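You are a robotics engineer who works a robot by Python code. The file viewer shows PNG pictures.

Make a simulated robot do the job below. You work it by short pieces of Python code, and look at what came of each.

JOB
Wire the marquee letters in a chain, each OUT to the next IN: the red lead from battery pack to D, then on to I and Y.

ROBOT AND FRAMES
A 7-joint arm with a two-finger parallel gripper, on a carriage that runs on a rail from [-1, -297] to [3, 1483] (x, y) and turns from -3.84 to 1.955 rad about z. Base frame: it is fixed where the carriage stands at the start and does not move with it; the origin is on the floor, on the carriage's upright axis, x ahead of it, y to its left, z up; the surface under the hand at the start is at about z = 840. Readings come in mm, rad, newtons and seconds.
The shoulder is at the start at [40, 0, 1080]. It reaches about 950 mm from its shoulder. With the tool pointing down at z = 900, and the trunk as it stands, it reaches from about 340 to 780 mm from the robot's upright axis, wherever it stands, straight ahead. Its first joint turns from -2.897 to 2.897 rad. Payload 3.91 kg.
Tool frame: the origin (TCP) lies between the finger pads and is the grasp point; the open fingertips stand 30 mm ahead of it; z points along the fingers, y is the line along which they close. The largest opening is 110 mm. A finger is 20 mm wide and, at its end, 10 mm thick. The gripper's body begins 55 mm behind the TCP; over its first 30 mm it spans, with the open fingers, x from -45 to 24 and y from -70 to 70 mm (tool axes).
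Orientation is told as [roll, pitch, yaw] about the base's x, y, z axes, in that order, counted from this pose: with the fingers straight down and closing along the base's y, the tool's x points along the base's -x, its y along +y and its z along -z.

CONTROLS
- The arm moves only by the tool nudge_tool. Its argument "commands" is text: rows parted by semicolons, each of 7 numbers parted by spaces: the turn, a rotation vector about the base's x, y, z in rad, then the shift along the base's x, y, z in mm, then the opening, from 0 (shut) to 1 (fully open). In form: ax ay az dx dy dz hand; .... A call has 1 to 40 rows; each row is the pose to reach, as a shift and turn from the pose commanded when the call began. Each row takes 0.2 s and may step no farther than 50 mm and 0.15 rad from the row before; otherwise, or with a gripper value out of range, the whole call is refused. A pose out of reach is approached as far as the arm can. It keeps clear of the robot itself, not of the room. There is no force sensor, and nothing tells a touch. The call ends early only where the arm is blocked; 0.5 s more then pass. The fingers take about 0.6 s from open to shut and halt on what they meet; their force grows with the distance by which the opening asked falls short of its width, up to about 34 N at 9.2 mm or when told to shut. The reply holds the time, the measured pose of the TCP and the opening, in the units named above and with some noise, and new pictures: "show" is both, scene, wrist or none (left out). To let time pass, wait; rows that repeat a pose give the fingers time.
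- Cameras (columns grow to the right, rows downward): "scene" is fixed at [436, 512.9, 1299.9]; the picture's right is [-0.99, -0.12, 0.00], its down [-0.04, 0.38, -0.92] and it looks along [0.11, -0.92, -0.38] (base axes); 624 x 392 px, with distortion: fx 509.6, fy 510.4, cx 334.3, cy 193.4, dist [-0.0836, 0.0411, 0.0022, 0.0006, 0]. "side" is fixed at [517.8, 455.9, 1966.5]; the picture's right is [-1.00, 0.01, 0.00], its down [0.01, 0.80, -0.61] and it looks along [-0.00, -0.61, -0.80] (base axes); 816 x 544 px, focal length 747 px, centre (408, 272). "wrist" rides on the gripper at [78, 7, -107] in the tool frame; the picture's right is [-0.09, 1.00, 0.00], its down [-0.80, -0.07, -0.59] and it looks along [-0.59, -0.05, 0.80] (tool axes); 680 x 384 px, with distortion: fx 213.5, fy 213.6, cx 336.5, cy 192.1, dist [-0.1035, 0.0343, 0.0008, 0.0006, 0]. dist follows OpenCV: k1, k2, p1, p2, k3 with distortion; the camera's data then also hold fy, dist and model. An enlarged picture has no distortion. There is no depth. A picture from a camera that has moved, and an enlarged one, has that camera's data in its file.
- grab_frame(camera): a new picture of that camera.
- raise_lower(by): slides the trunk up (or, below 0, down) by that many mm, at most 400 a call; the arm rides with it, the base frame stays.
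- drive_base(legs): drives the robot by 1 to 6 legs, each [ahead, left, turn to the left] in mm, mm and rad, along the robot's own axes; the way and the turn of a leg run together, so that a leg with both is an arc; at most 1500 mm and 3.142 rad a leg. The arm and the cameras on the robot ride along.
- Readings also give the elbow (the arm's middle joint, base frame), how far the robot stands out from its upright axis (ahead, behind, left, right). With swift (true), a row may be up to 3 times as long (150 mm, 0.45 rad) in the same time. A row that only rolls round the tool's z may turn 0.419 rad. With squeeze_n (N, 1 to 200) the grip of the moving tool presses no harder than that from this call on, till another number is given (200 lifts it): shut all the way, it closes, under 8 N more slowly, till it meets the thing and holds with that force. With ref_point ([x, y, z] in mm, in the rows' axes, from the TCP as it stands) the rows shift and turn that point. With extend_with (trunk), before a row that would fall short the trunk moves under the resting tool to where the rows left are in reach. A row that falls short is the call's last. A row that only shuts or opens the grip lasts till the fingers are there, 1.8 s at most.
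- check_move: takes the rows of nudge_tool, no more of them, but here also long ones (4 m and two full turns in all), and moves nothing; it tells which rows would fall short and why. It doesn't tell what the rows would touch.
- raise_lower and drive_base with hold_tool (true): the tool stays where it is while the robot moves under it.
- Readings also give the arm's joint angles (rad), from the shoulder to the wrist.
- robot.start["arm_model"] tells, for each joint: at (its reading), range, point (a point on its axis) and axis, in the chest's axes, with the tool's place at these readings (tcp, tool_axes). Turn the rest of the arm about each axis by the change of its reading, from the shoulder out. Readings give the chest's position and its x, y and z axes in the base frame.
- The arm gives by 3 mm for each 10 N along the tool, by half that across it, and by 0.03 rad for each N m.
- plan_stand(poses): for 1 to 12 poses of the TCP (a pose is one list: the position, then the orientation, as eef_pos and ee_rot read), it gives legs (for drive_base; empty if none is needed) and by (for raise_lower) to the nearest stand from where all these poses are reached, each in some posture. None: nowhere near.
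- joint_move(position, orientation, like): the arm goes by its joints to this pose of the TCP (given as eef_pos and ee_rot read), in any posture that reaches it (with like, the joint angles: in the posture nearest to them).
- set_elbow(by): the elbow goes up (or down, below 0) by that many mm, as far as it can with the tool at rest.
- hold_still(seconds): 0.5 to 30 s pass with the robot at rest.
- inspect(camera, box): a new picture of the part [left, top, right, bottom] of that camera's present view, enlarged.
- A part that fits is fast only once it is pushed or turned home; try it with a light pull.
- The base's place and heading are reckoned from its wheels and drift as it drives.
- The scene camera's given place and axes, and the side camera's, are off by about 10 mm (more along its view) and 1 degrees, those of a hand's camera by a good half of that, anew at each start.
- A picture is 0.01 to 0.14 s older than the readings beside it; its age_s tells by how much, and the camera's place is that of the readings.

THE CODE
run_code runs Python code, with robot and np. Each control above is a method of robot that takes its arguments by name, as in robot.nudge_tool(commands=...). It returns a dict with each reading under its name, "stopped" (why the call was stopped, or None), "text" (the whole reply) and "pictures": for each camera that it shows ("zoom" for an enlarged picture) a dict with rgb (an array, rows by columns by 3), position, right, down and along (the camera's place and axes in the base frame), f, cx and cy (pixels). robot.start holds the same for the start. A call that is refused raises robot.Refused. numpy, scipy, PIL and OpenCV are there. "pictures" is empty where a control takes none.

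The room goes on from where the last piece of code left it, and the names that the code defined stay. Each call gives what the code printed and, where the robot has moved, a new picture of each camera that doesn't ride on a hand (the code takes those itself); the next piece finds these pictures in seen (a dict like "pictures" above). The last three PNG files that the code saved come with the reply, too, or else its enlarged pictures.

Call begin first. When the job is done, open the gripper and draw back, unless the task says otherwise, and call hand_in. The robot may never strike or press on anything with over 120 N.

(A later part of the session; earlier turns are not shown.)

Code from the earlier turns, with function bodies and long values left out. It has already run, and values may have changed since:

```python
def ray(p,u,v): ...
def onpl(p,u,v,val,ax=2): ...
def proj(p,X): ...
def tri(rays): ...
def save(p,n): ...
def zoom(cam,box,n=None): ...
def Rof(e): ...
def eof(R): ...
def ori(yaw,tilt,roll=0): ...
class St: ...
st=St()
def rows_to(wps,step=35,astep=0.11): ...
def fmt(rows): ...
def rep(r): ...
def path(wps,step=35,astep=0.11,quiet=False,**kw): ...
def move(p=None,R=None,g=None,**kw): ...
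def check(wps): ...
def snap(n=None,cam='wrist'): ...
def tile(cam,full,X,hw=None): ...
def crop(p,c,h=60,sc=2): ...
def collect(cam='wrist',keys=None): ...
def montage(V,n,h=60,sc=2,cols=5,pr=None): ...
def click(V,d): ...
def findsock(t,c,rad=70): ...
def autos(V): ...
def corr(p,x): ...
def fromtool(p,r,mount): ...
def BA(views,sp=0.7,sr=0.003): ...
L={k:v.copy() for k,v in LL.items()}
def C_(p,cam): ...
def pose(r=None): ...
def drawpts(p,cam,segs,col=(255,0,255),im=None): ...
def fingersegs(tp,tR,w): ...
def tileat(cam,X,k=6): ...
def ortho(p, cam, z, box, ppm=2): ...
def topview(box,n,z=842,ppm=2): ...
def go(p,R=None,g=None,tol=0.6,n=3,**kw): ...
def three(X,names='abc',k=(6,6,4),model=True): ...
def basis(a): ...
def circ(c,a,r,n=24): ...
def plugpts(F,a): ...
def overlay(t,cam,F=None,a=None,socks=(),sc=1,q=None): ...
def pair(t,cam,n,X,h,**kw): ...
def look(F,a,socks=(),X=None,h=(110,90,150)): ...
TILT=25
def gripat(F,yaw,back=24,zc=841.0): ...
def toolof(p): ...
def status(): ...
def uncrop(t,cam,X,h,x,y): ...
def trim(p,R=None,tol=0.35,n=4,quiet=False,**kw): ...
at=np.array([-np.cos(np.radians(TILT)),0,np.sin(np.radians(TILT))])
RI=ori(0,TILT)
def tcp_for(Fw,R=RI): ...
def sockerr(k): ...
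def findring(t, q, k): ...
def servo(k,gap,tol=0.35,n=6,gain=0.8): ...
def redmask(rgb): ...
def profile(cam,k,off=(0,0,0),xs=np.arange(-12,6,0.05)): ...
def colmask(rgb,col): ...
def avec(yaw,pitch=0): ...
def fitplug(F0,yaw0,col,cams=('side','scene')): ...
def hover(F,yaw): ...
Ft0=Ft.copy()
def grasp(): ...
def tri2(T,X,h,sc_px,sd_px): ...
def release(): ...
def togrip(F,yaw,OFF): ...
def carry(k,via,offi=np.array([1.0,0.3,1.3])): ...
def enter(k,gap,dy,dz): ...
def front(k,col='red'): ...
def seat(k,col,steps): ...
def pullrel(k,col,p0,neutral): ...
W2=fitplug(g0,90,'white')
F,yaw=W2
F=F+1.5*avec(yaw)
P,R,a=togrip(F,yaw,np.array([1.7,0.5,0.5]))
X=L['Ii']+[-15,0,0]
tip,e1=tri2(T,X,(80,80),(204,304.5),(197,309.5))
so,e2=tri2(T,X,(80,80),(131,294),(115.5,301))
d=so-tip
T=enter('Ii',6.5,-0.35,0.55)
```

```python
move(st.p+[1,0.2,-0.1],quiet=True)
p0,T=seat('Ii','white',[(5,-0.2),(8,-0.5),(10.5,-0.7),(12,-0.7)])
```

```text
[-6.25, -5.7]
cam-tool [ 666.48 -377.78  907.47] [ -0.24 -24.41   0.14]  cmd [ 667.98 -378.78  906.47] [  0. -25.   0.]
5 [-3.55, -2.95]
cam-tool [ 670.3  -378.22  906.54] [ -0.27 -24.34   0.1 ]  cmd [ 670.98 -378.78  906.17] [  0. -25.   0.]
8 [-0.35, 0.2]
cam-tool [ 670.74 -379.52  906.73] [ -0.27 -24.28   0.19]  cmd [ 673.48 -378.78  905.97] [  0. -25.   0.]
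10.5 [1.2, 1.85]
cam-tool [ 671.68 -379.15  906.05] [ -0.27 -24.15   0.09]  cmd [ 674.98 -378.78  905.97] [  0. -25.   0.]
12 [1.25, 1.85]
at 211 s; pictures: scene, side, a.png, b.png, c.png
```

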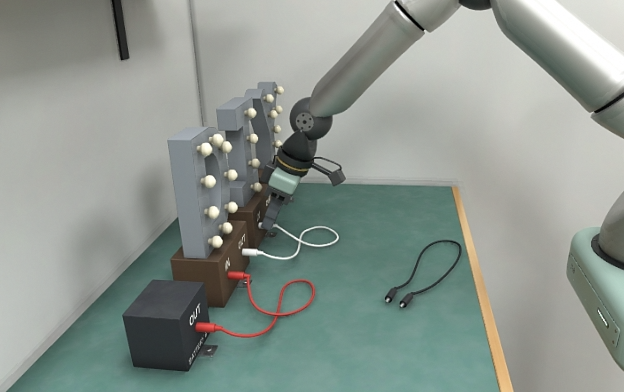

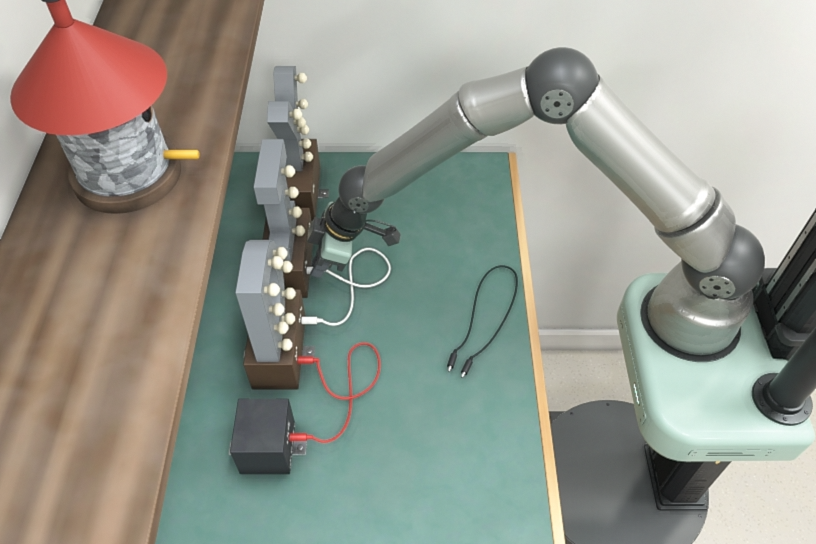

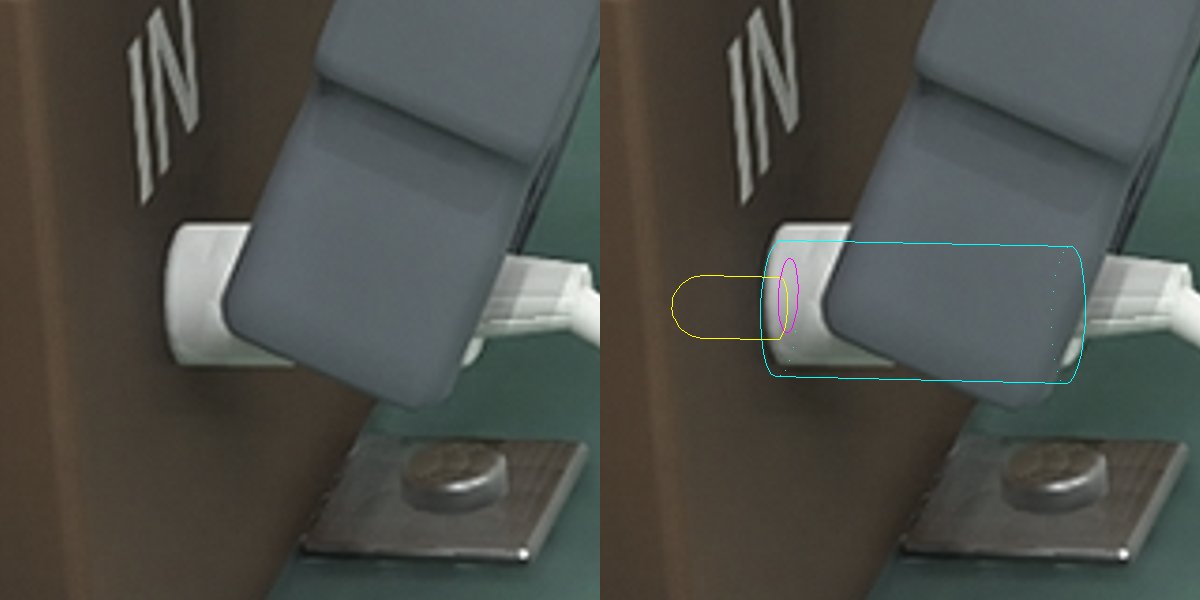

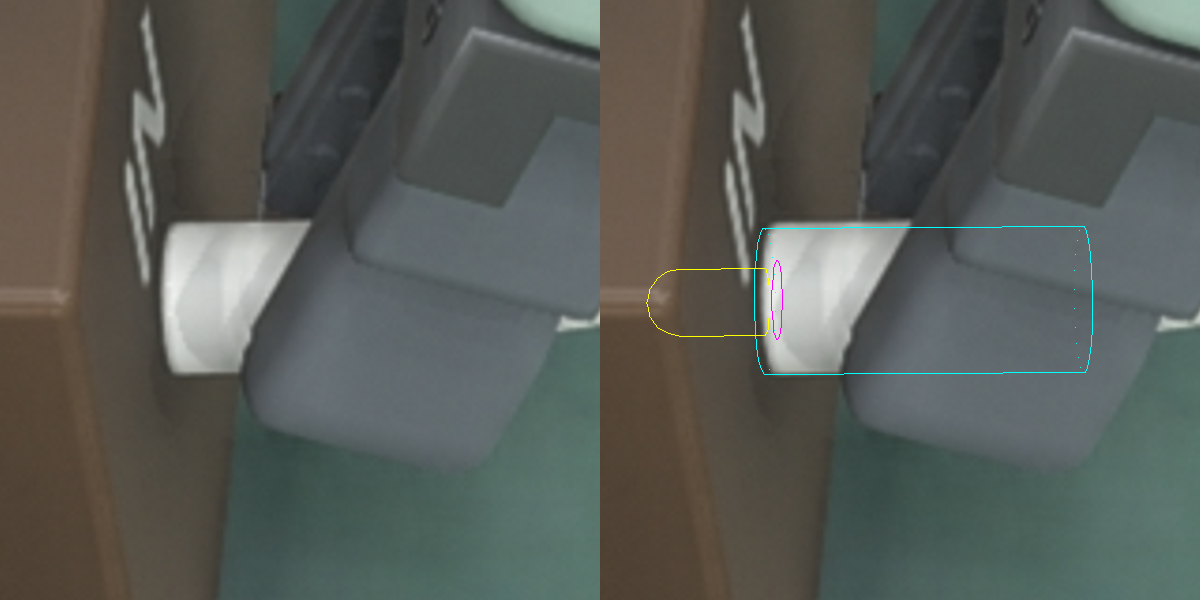

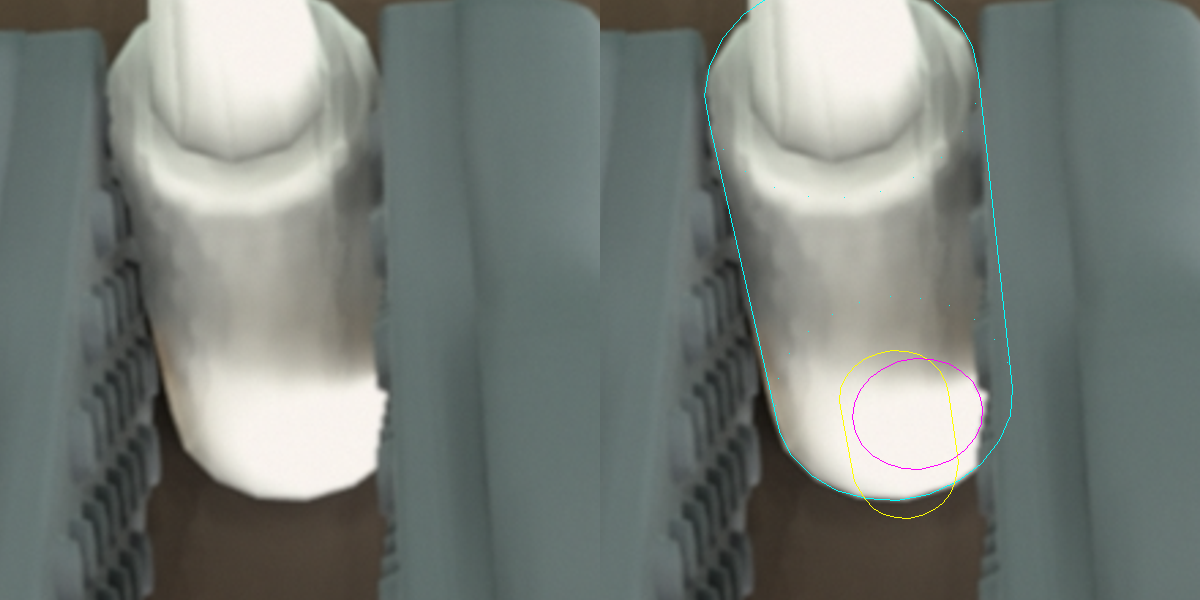

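```python
pullrel('Ii','white',p0,7.3)
move([470,-540,1020],ori(45,20),26/110)
print(front('Ii','white'),front('Do','white'),front('Di'),front('B'))
t=topview((280,720,-600,0),'a.png',z=847,ppm=1.5)
t=topview((370,490,-270,-150),'b.png',z=847,ppm=7)
K1=fitplug([442,-196,847],74,'black');K2=fitplug([419,-184,847],67,'black'); print(K1,K2)
```

```text
5.8 [1.2, 1.85]
7.3 [1.25, 1.9]
t 218.6 pos [615.0, -378.1, 981.9] rot [0.005, -0.437, -0.005] w 24.2 err [1.72 0.68 0.23] stopped None
t 220.6 pos [470.6, -538.4, 1022.6] rot [-0.001, -0.354, 0.788] w 26.1 err [0.6 1.6 2.6] stopped None
[1.35, 2.0] [1.35, 2.25] [1.5, 2.75] [1.55, 3.0]
(array([ 441.95, -196.47,  847.  ]), np.float64(72.06347292912058)) (array([ 418.54, -184.1 ,  847.  ]), np.float64(65.1471865771205))
at 221 s; pictures: scene, side, a.png, b.png
```

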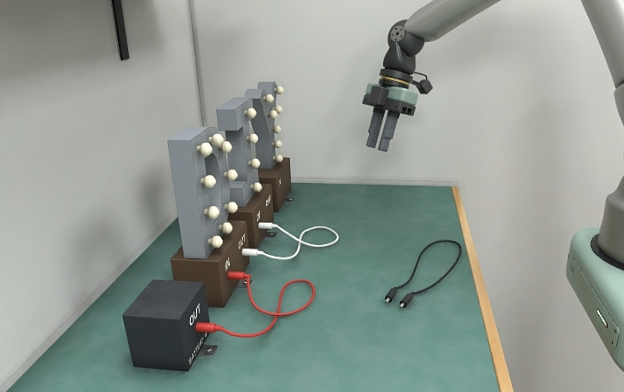

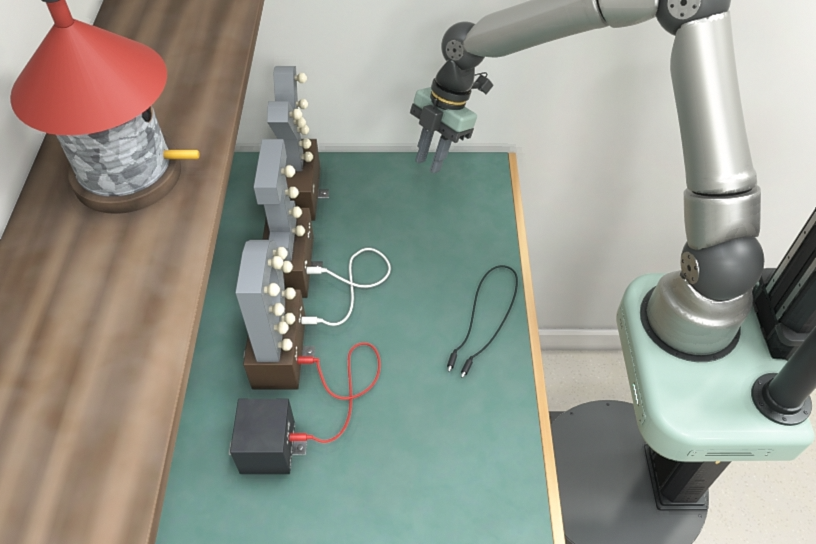

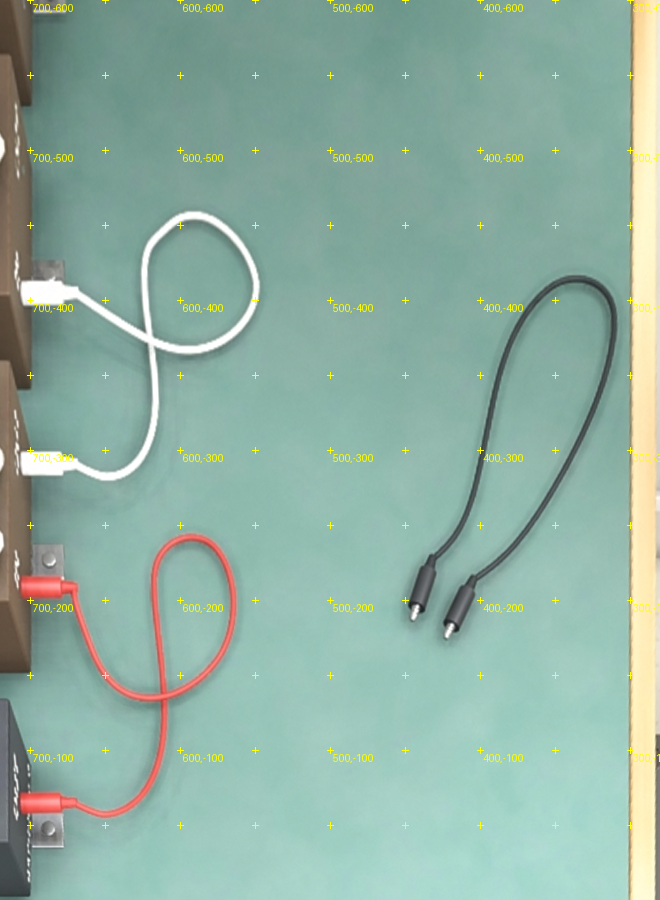

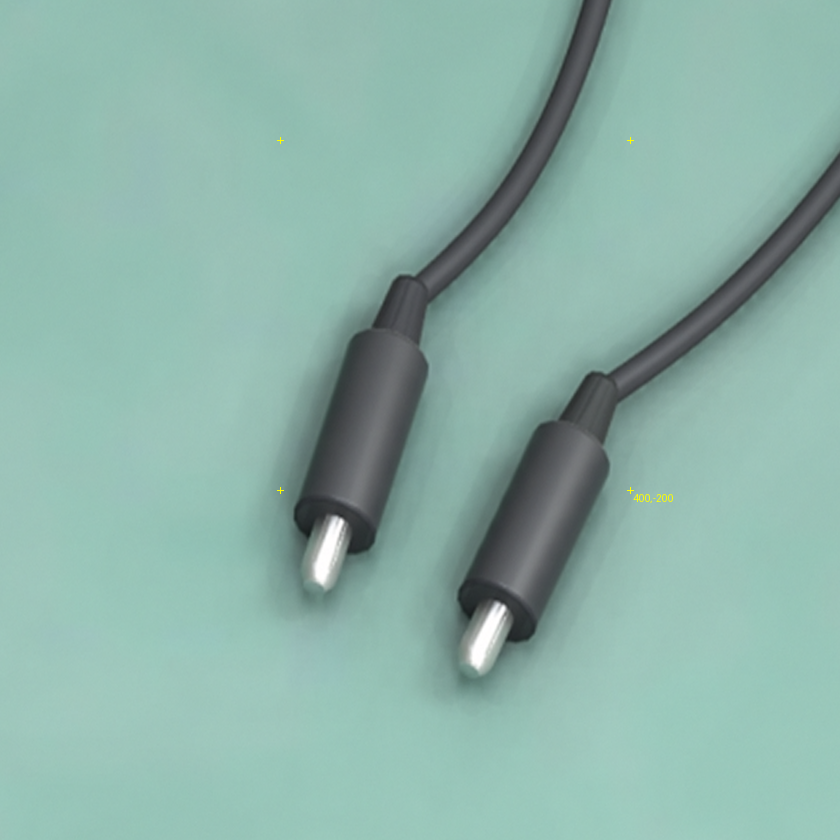

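```python
F,yaw=K1; F=F+1.5*avec(yaw)
P,R,a=gripat(F,yaw); OFF=np.array([1.7,0.5,0.5])
move(P+[0,0,70],R,17/110,step=30,quiet=True); move(P-OFF+[0,0,16],R,step=12); st.last=robot.hold_still(seconds=0.5); status(); print('want',P+[0,0,16])
T=look(F,a,h=(130,130,190))
```

```text
t 224.6 pos [433.5, -219.3, 889.0] rot [-0.002, -0.438, 1.254] w 17.2 err [1.3  2.52 1.08] stopped None
cam-tool [ 433.66 -220.22  889.61] [ -0.14 -25.08  71.91]  cmd [ 432.2  -221.82  887.92] [  0.   -25.    72.06]
want [ 433.9  -221.32  888.42]
at 225 s; pictures: scene, side, a.png, b.png, c.png
```

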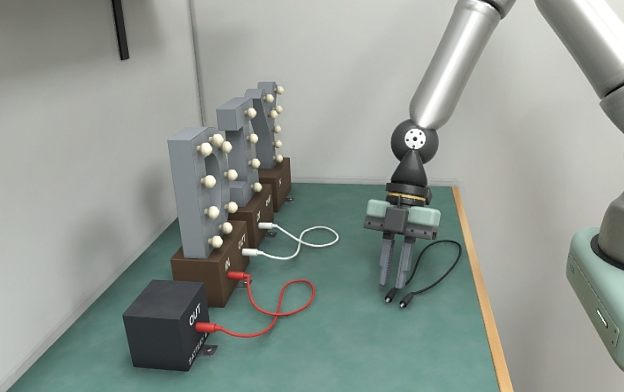

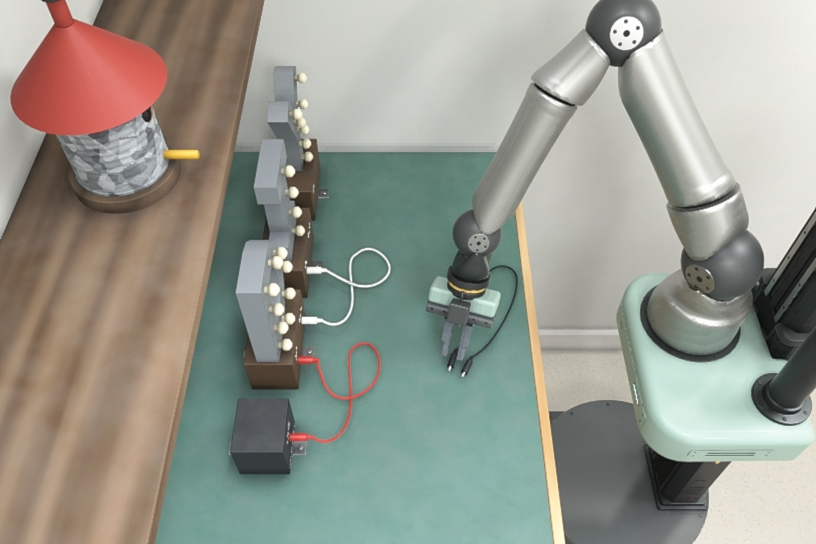

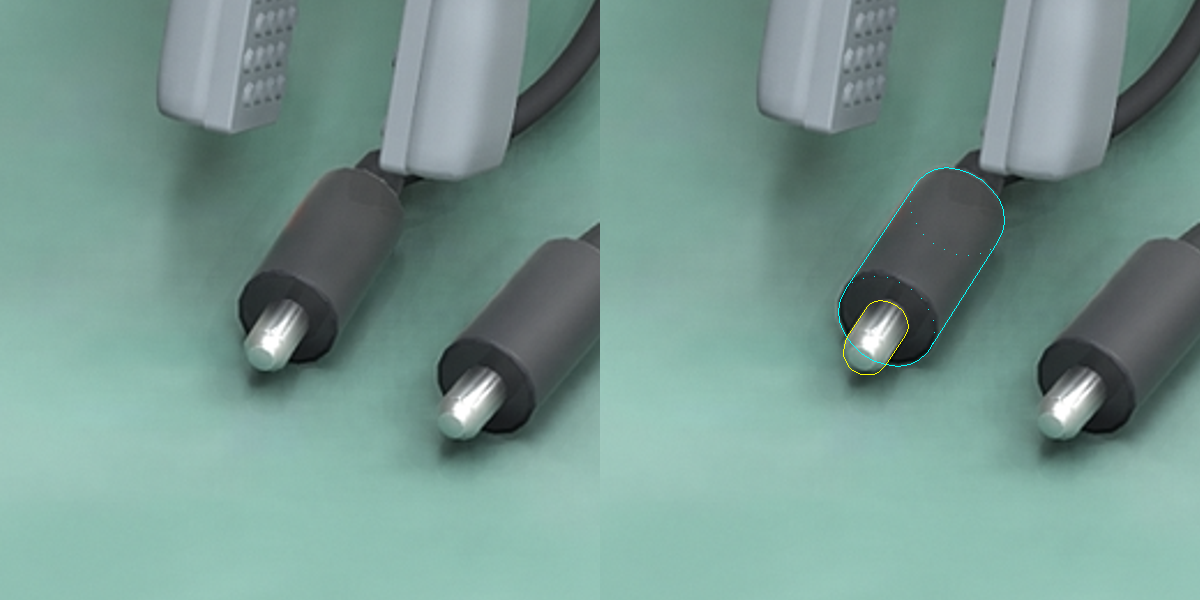

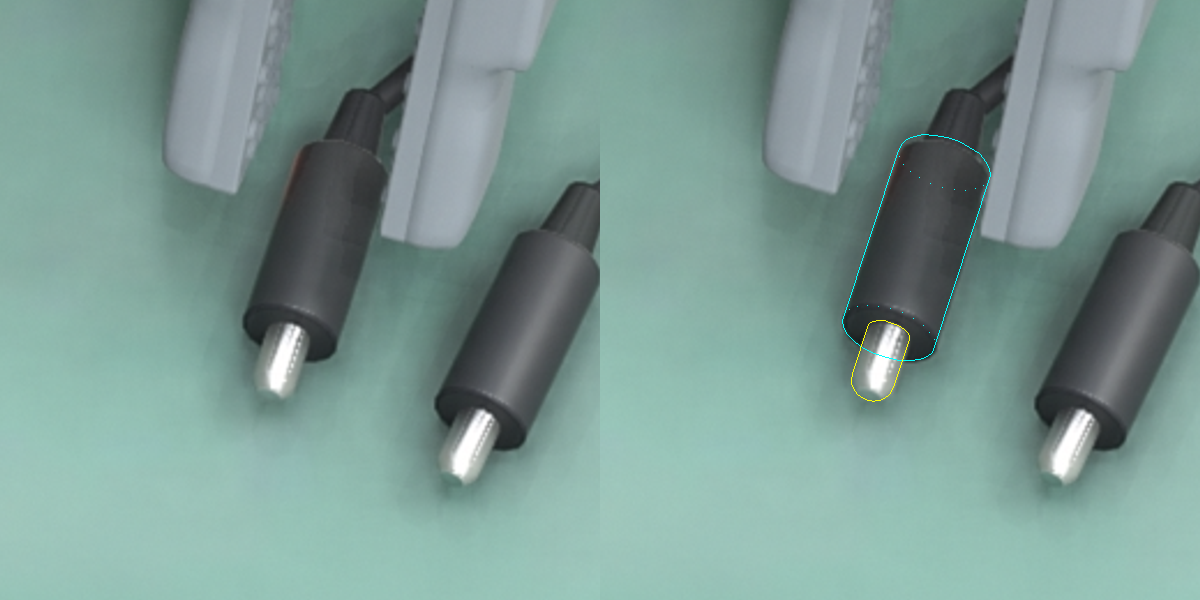

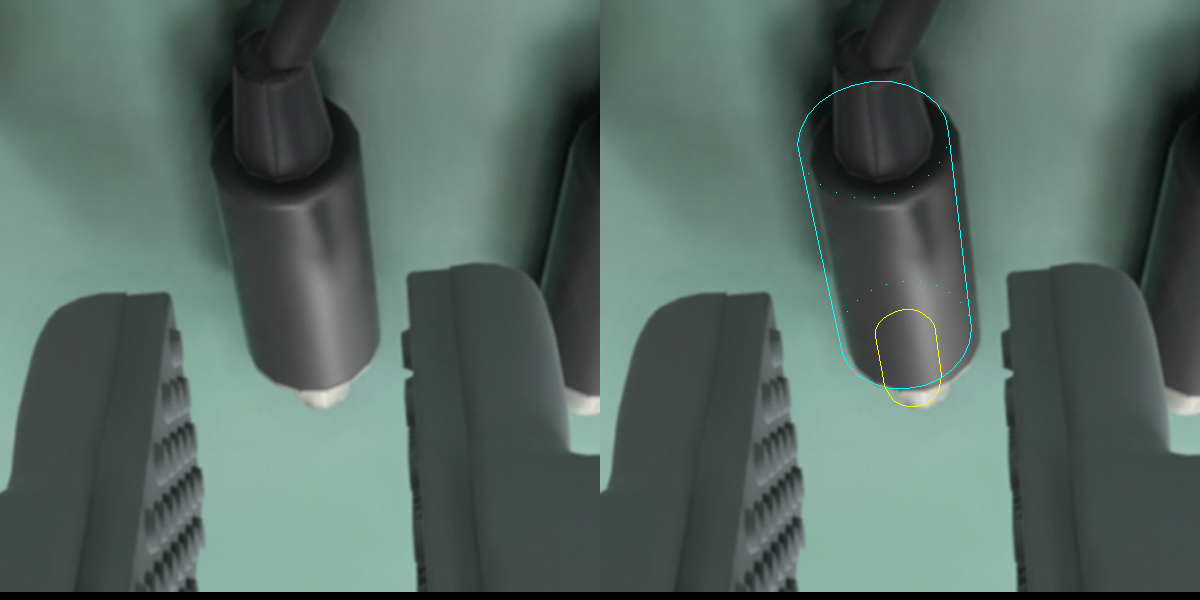

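```python
move(st.p+[-0.4,-0.3,-16.0],step=2.5); st.last=robot.hold_still(seconds=0.5); status()
T=look(F,a,h=(130,130,190))
```

```text
t 227.0 pos [433.0, -220.4, 872.1] rot [-0.005, -0.436, 1.255] w 17.2 err [1.2  1.72 0.18] stopped None
cam-tool [ 433.81 -221.37  871.88] [ -0.2  -25.01  71.97]  cmd [ 431.8  -222.12  871.92] [  0.   -25.    72.06]
at 227 s; pictures: scene, side, a.png, b.png, c.png
```

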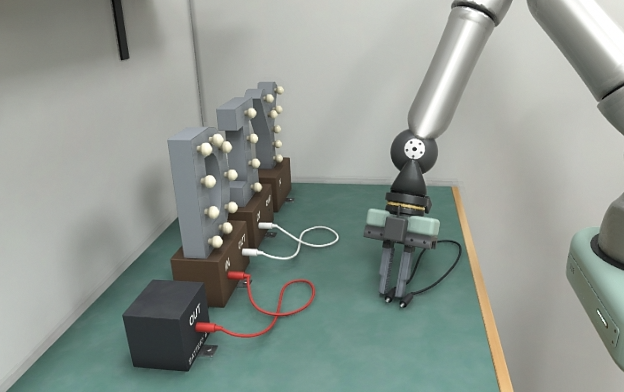

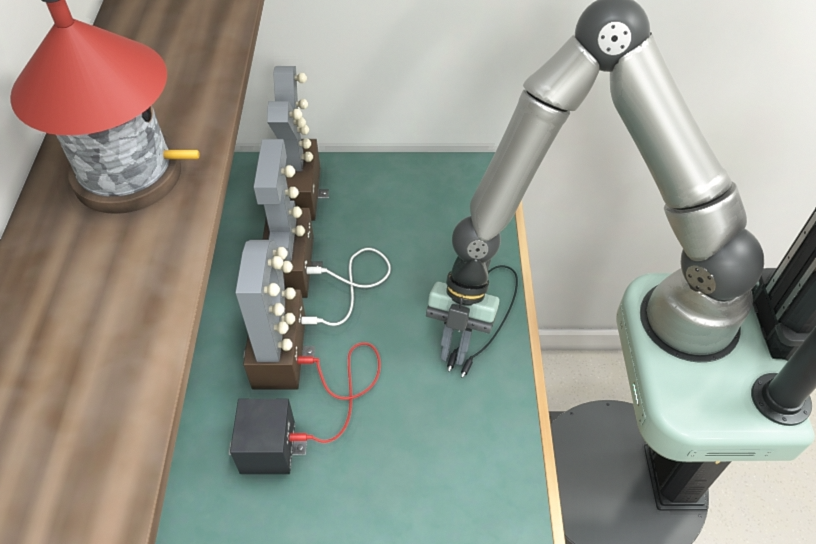

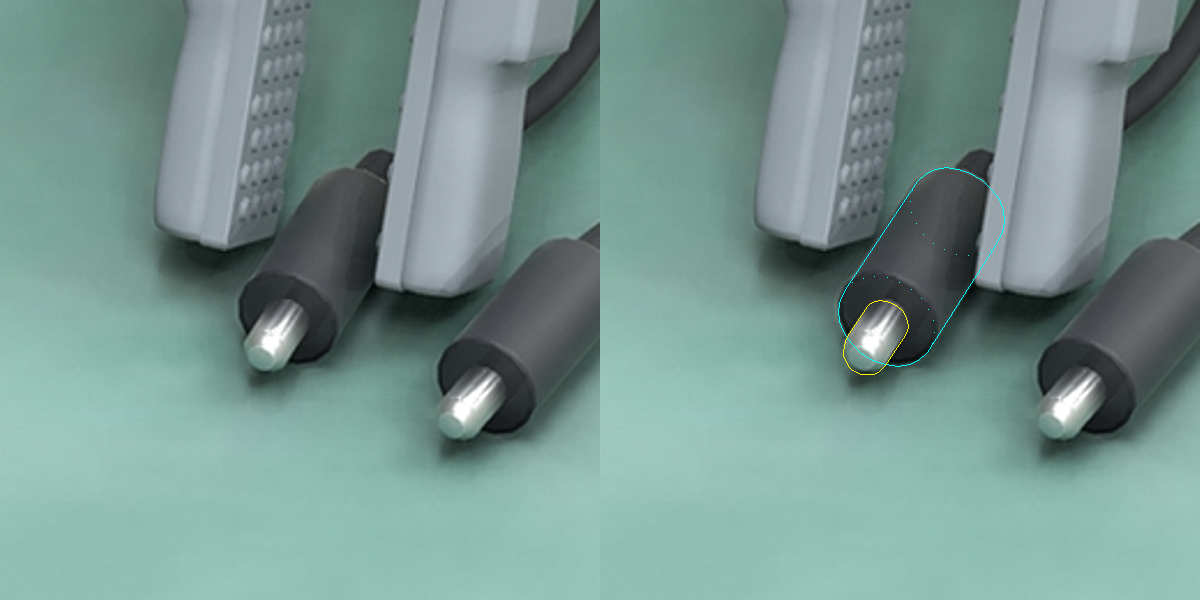

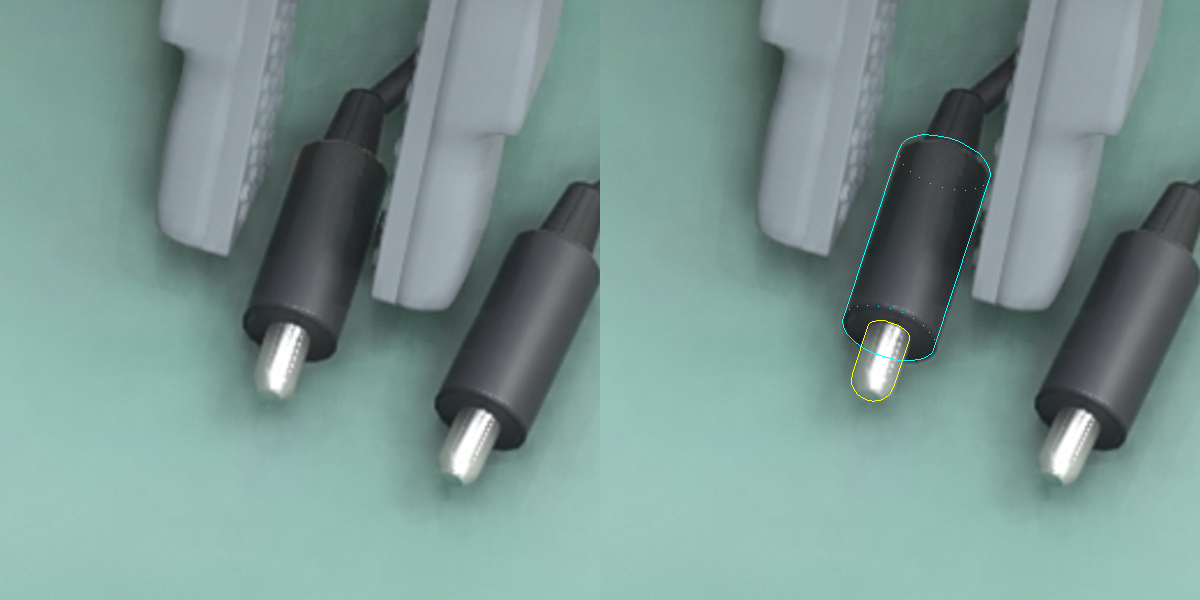

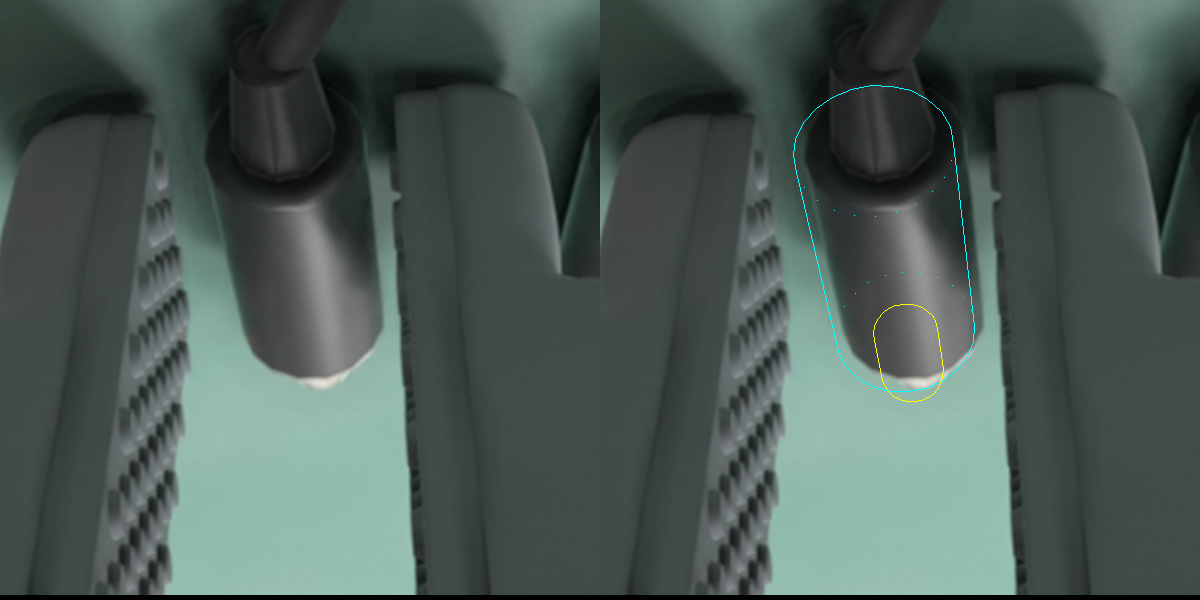

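```python
move(st.p+[-0.9,0.3,0],quiet=True)
grasp()
Ft=Ft0+at*0.3+RI.T@np.array([0,-0.15,0.3])
path([([480,-270,950],ori(35,TILT),0),([540,-400,960],ori(10,TILT),0),([585,-457,955],RI,0)],step=18,astep=0.07)
t=topview((280,720,-600,0),'a.png',z=847,ppm=1.5)
```

```text
width 10.8
t 231.1 pos [430.8, -220.9, 918.6] rot [-0.005, -0.436, 1.255] w 10.8 err [-0.1   0.92  1.68] stopped None
t 236.7 pos [587.7, -456.9, 954.9] rot [0.0, -0.433, 0.004] w 10.8 err [ 2.7  0.1 -0.1] stopped None
at 237 s; pictures: scene, side, a.png
```

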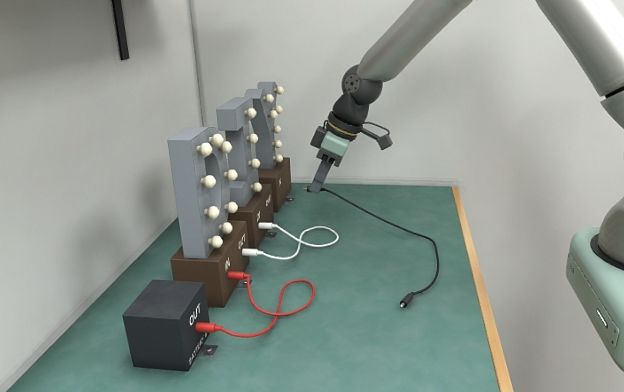

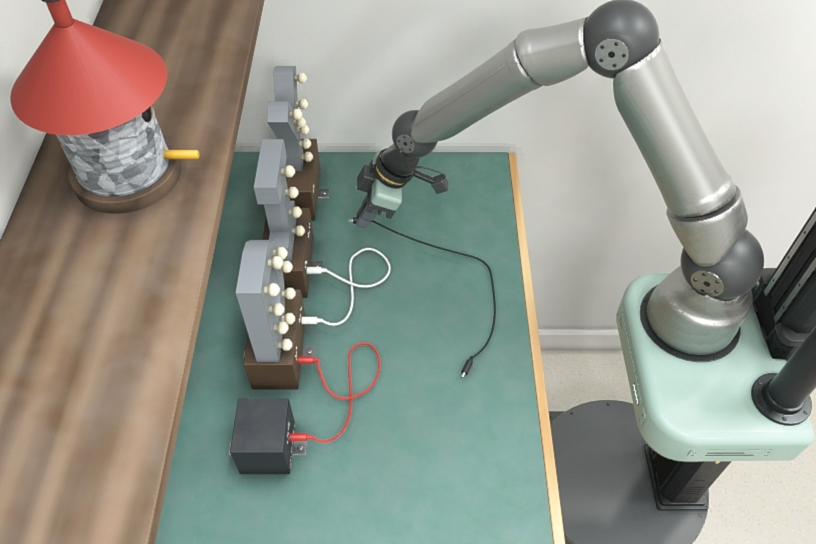

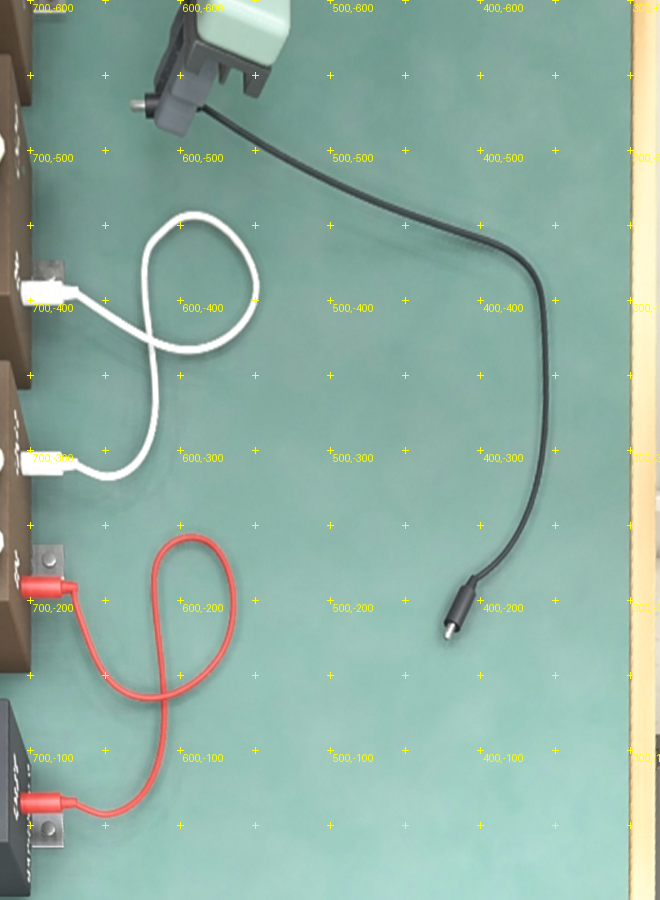

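```python
tp,tR,T=carry('Io',[],offi=np.array([1.5,0.6,1.0]))
```

```text
t 238.1 pos [631.9, -458.4, 906.8] rot [-0.002, -0.433, 0.004] w 10.8 err [ 1.77 -0.21  0.06] stopped None
t 239.3 pos [652.7, -458.0, 906.8] rot [0.0, -0.433, 0.004] w 10.8 err [0.57 0.19 0.06] stopped None
cam-tool [ 655.32 -457.15  906.72] [ -0.09 -24.79   0.22]  cmd [ 652.13 -458.19  906.74] [  0. -25.   0.]
[ 6.8  -1.18  0.68]
at 240 s; pictures: scene, side, a.png, b.png, c.png
```

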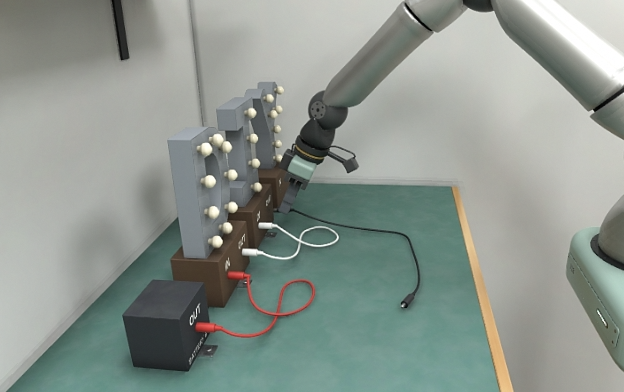

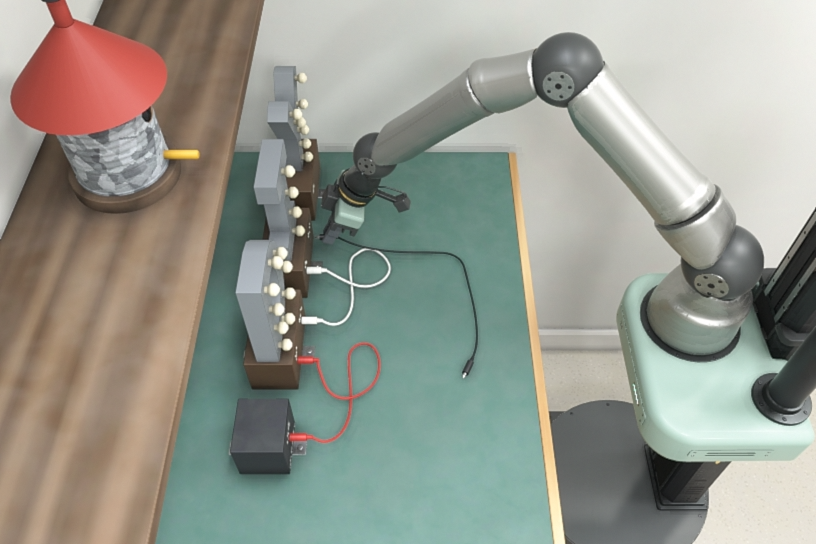

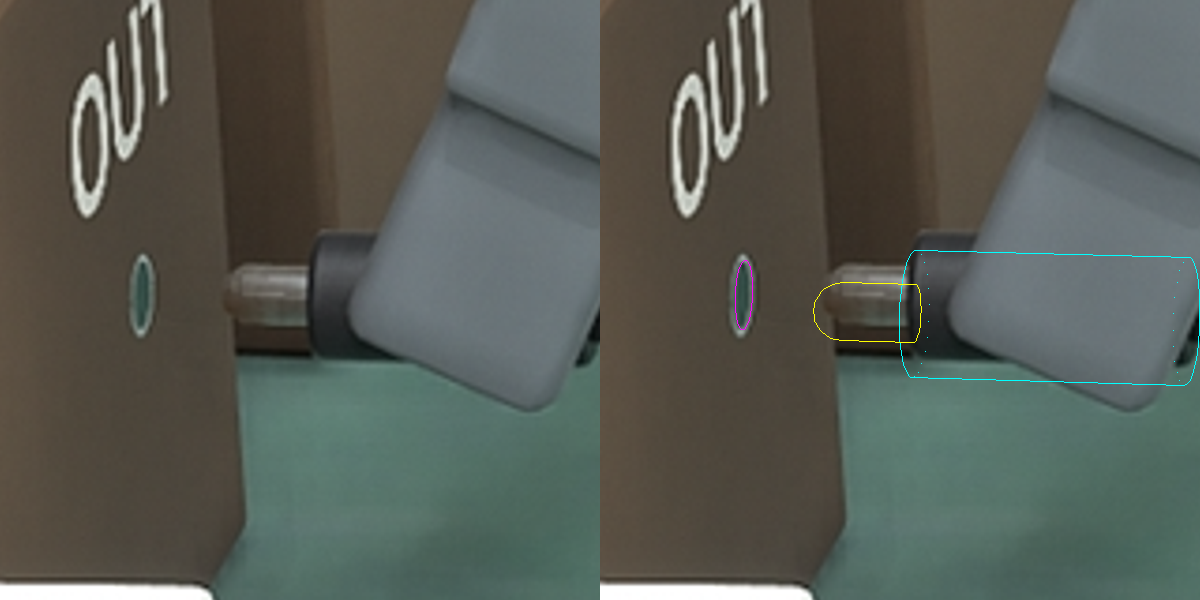

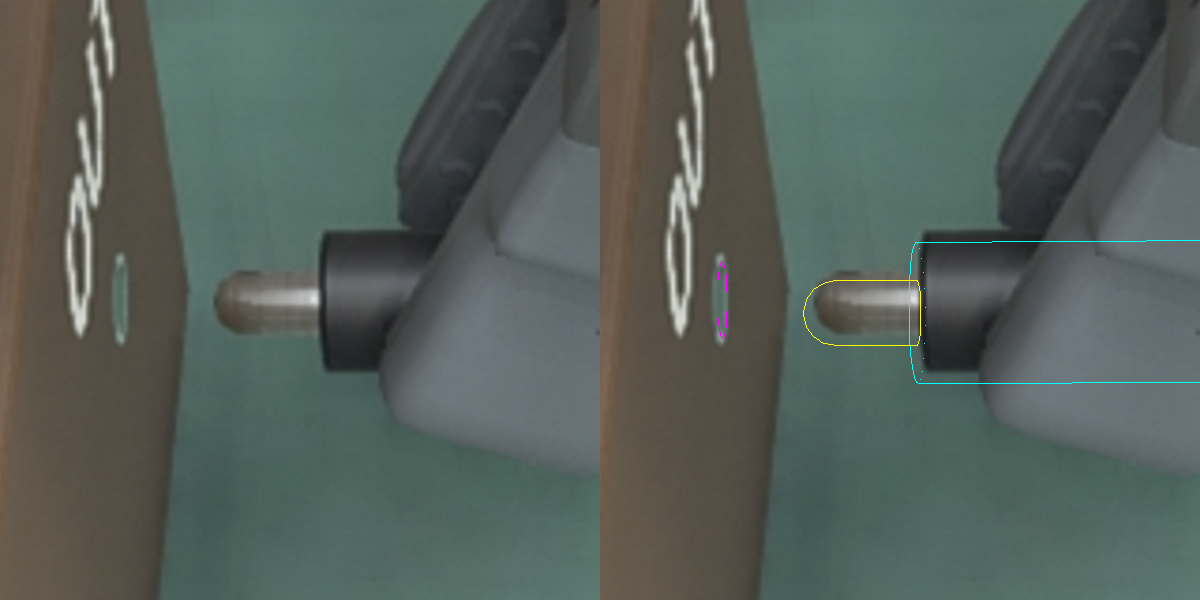

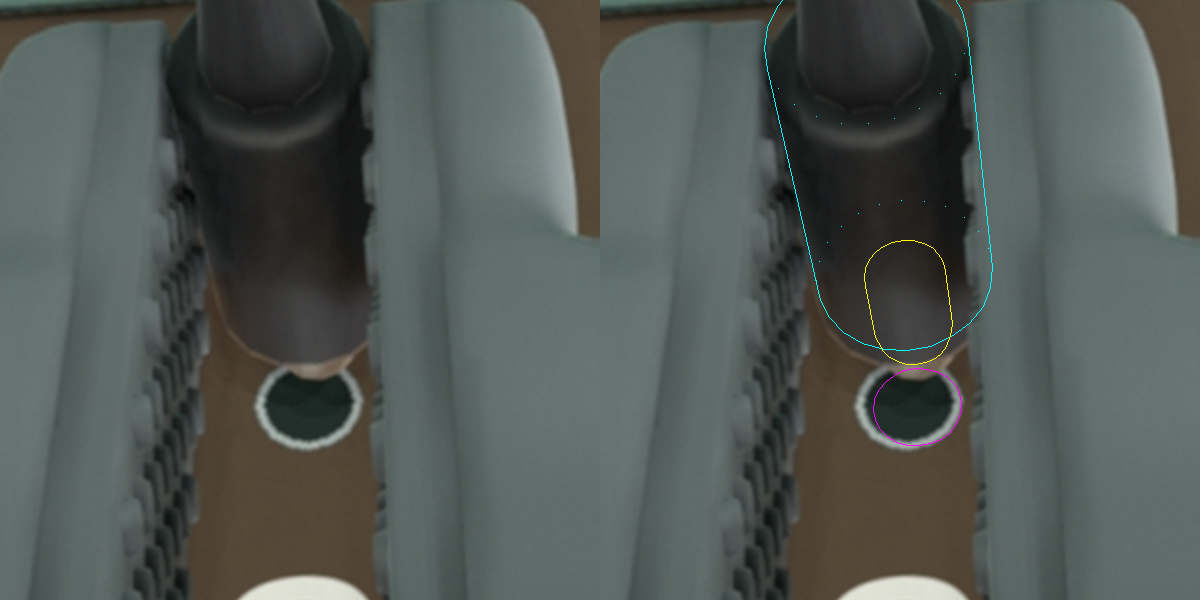

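```python
X=L['Io']+[-15,0,0]
tip,e1=tri2(T,X,(80,80),(223,293.5),(215,302)); so,e2=tri2(T,X,(80,80),(142,295),(120.5,299.5))
d=so-tip; print(d,e1,e2)
Ft=Ft0+at*0.4+RI.T@np.array([0,-0.15,1.5]); print(sockerr('Io')[0])
pair(T['wrist'],'wrist','c.png',X,150,F=tp+tR@Ft,a=tR@at,sc=2)
```

```text
[ 8.12 -1.03 -0.88] [0.08 0.08] [0.05 0.05]
[ 6.7  -1.18 -0.52]
at 240 s; pictures: c.png
```

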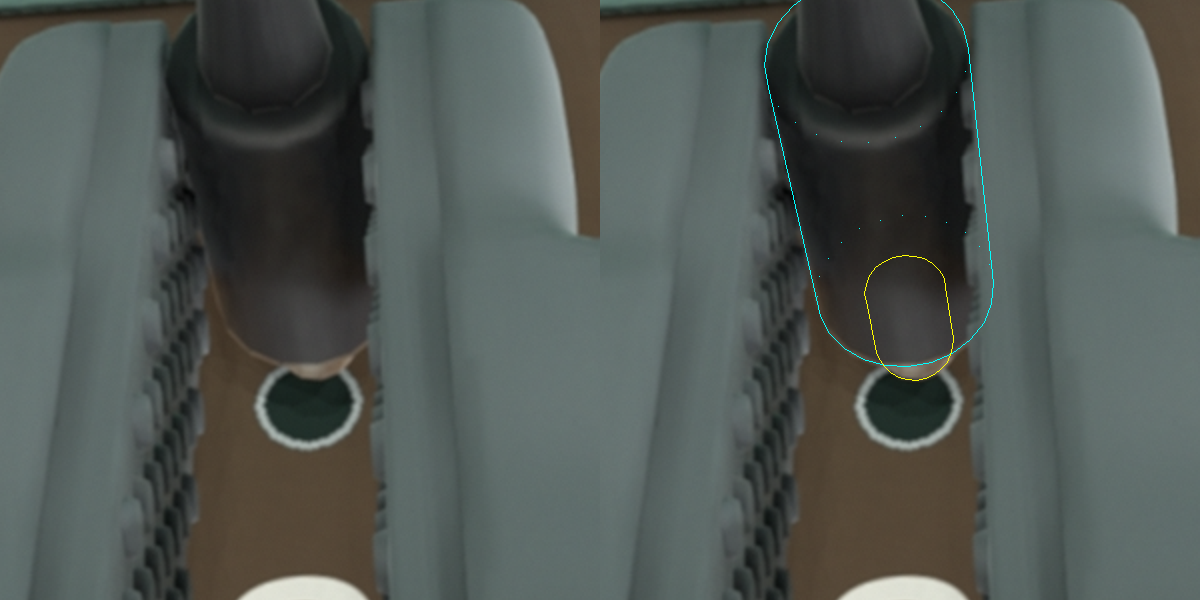

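```python
T=enter('Io',8.1,-1.05,-0.95)
```

```text
t 241.9 pos [663.6, -457.5, 907.0] rot [-0.001, -0.43, 0.004] w 10.8 err [0.37 1.74 1.21] stopped None
cam-tool [ 664.7  -458.04  906.23] [ -0.11 -24.69   0.18]  cmd [ 663.23 -459.24  905.79] [  0. -25.   0.]
at 242 s; pictures: scene, side, a.png, b.png, c.png
```

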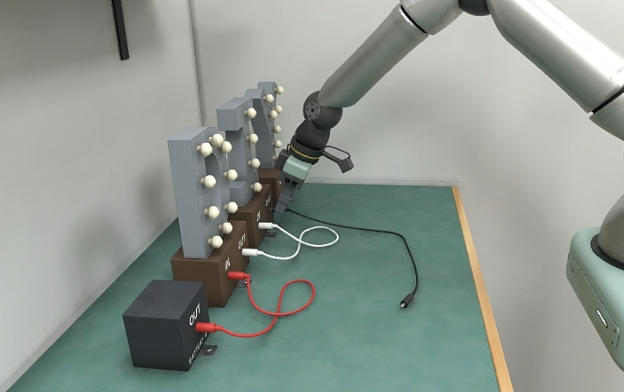

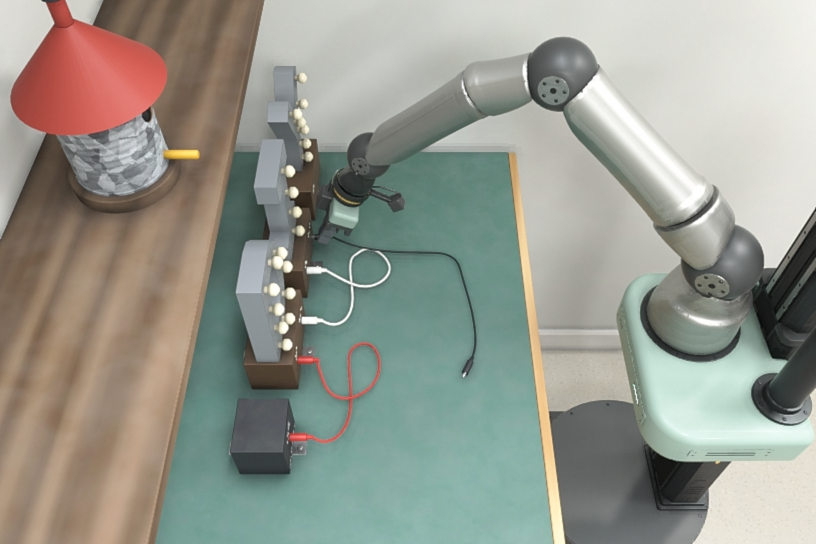

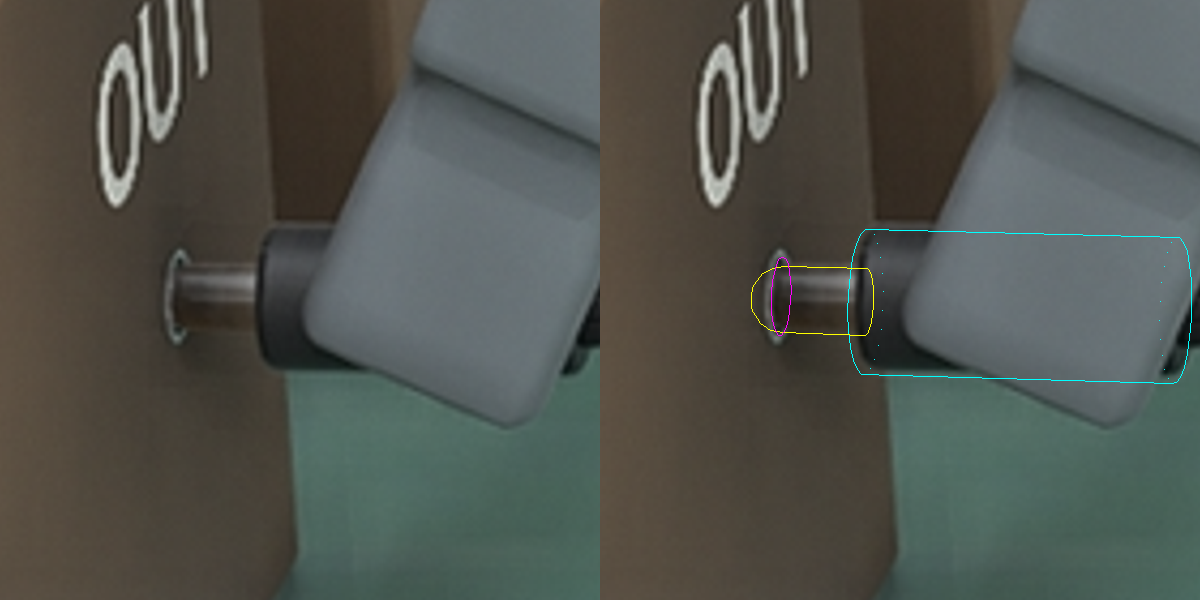

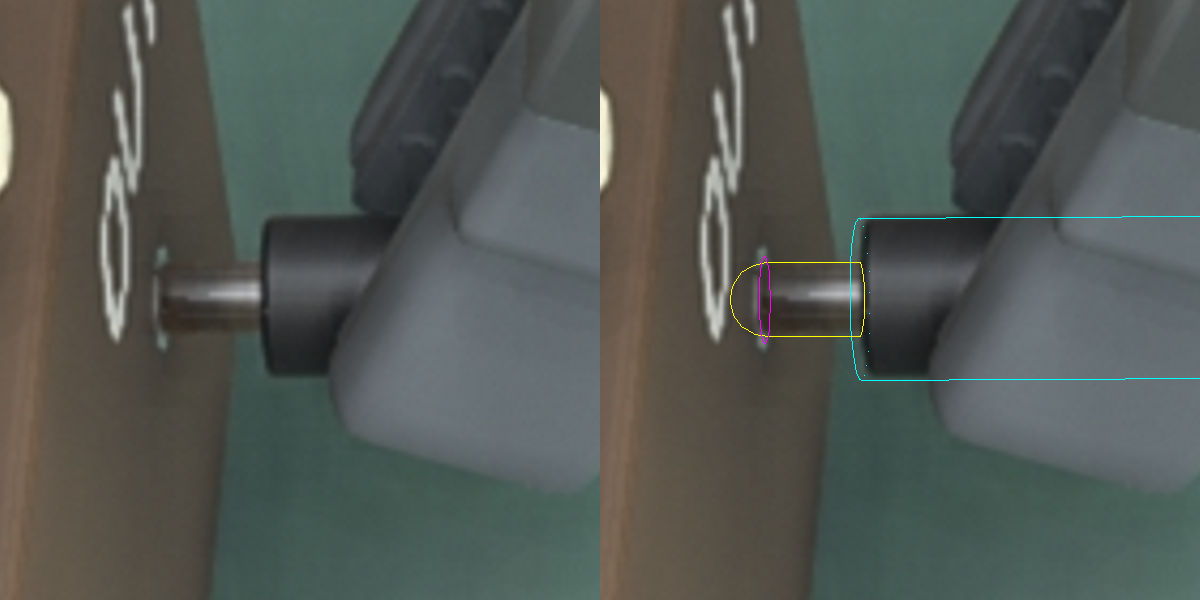

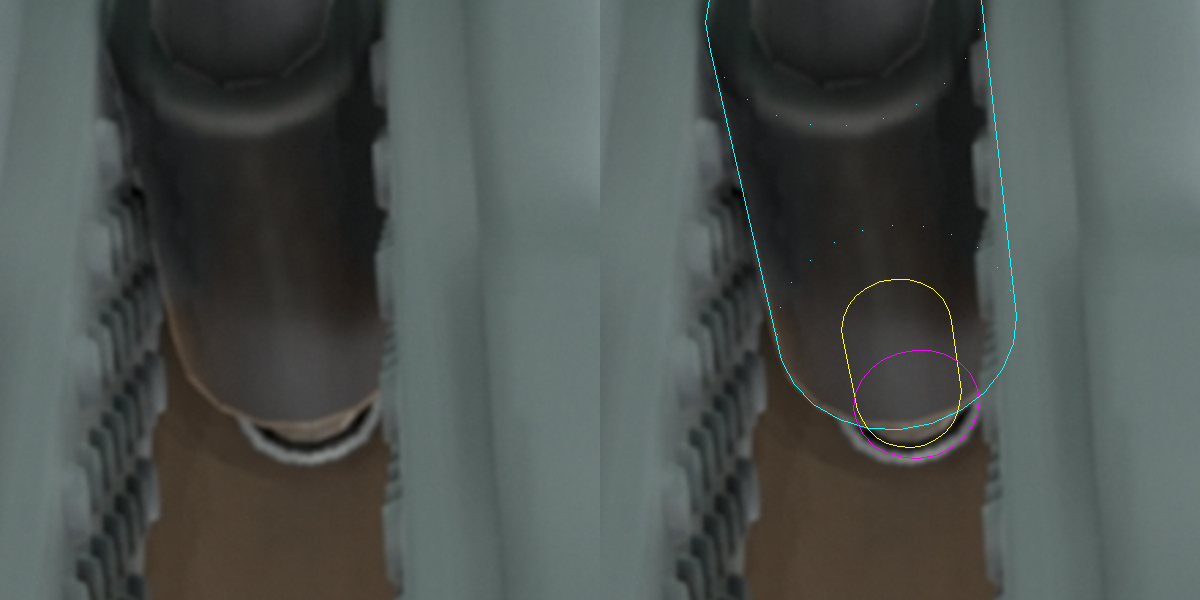

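```python
p0,T=seat('Io','black',[(6,-0.2),(9,-0.5),(11.5,-0.7),(13,-0.7)])
```

```text
[-1.3, -1.3]
cam-tool [ 668.59 -458.79  906.23] [  0.12 -24.31   0.24]  cmd [ 669.23 -459.24  905.59] [  0. -25.   0.]
6 [0.6, 1.4]
cam-tool [ 670.82 -460.04  906.11] [  0.09 -24.34   0.15]  cmd [ 672.23 -459.24  905.29] [  0. -25.   0.]
9 [-0.1, 1.1]
cam-tool [ 672.98 -459.34  906.25] [  0.14 -24.22   0.21]  cmd [ 674.73 -459.24  905.09] [  0. -25.   0.]
11.5 [1.35, 2.05]
cam-tool [ 672.6  -459.2   905.82] [  0.14 -24.05   0.28]  cmd [ 676.23 -459.24  905.09] [  0. -25.   0.]
13 [1.55, 2.1]
at 248 s; pictures: scene, side, a.png, b.png, c.png
```

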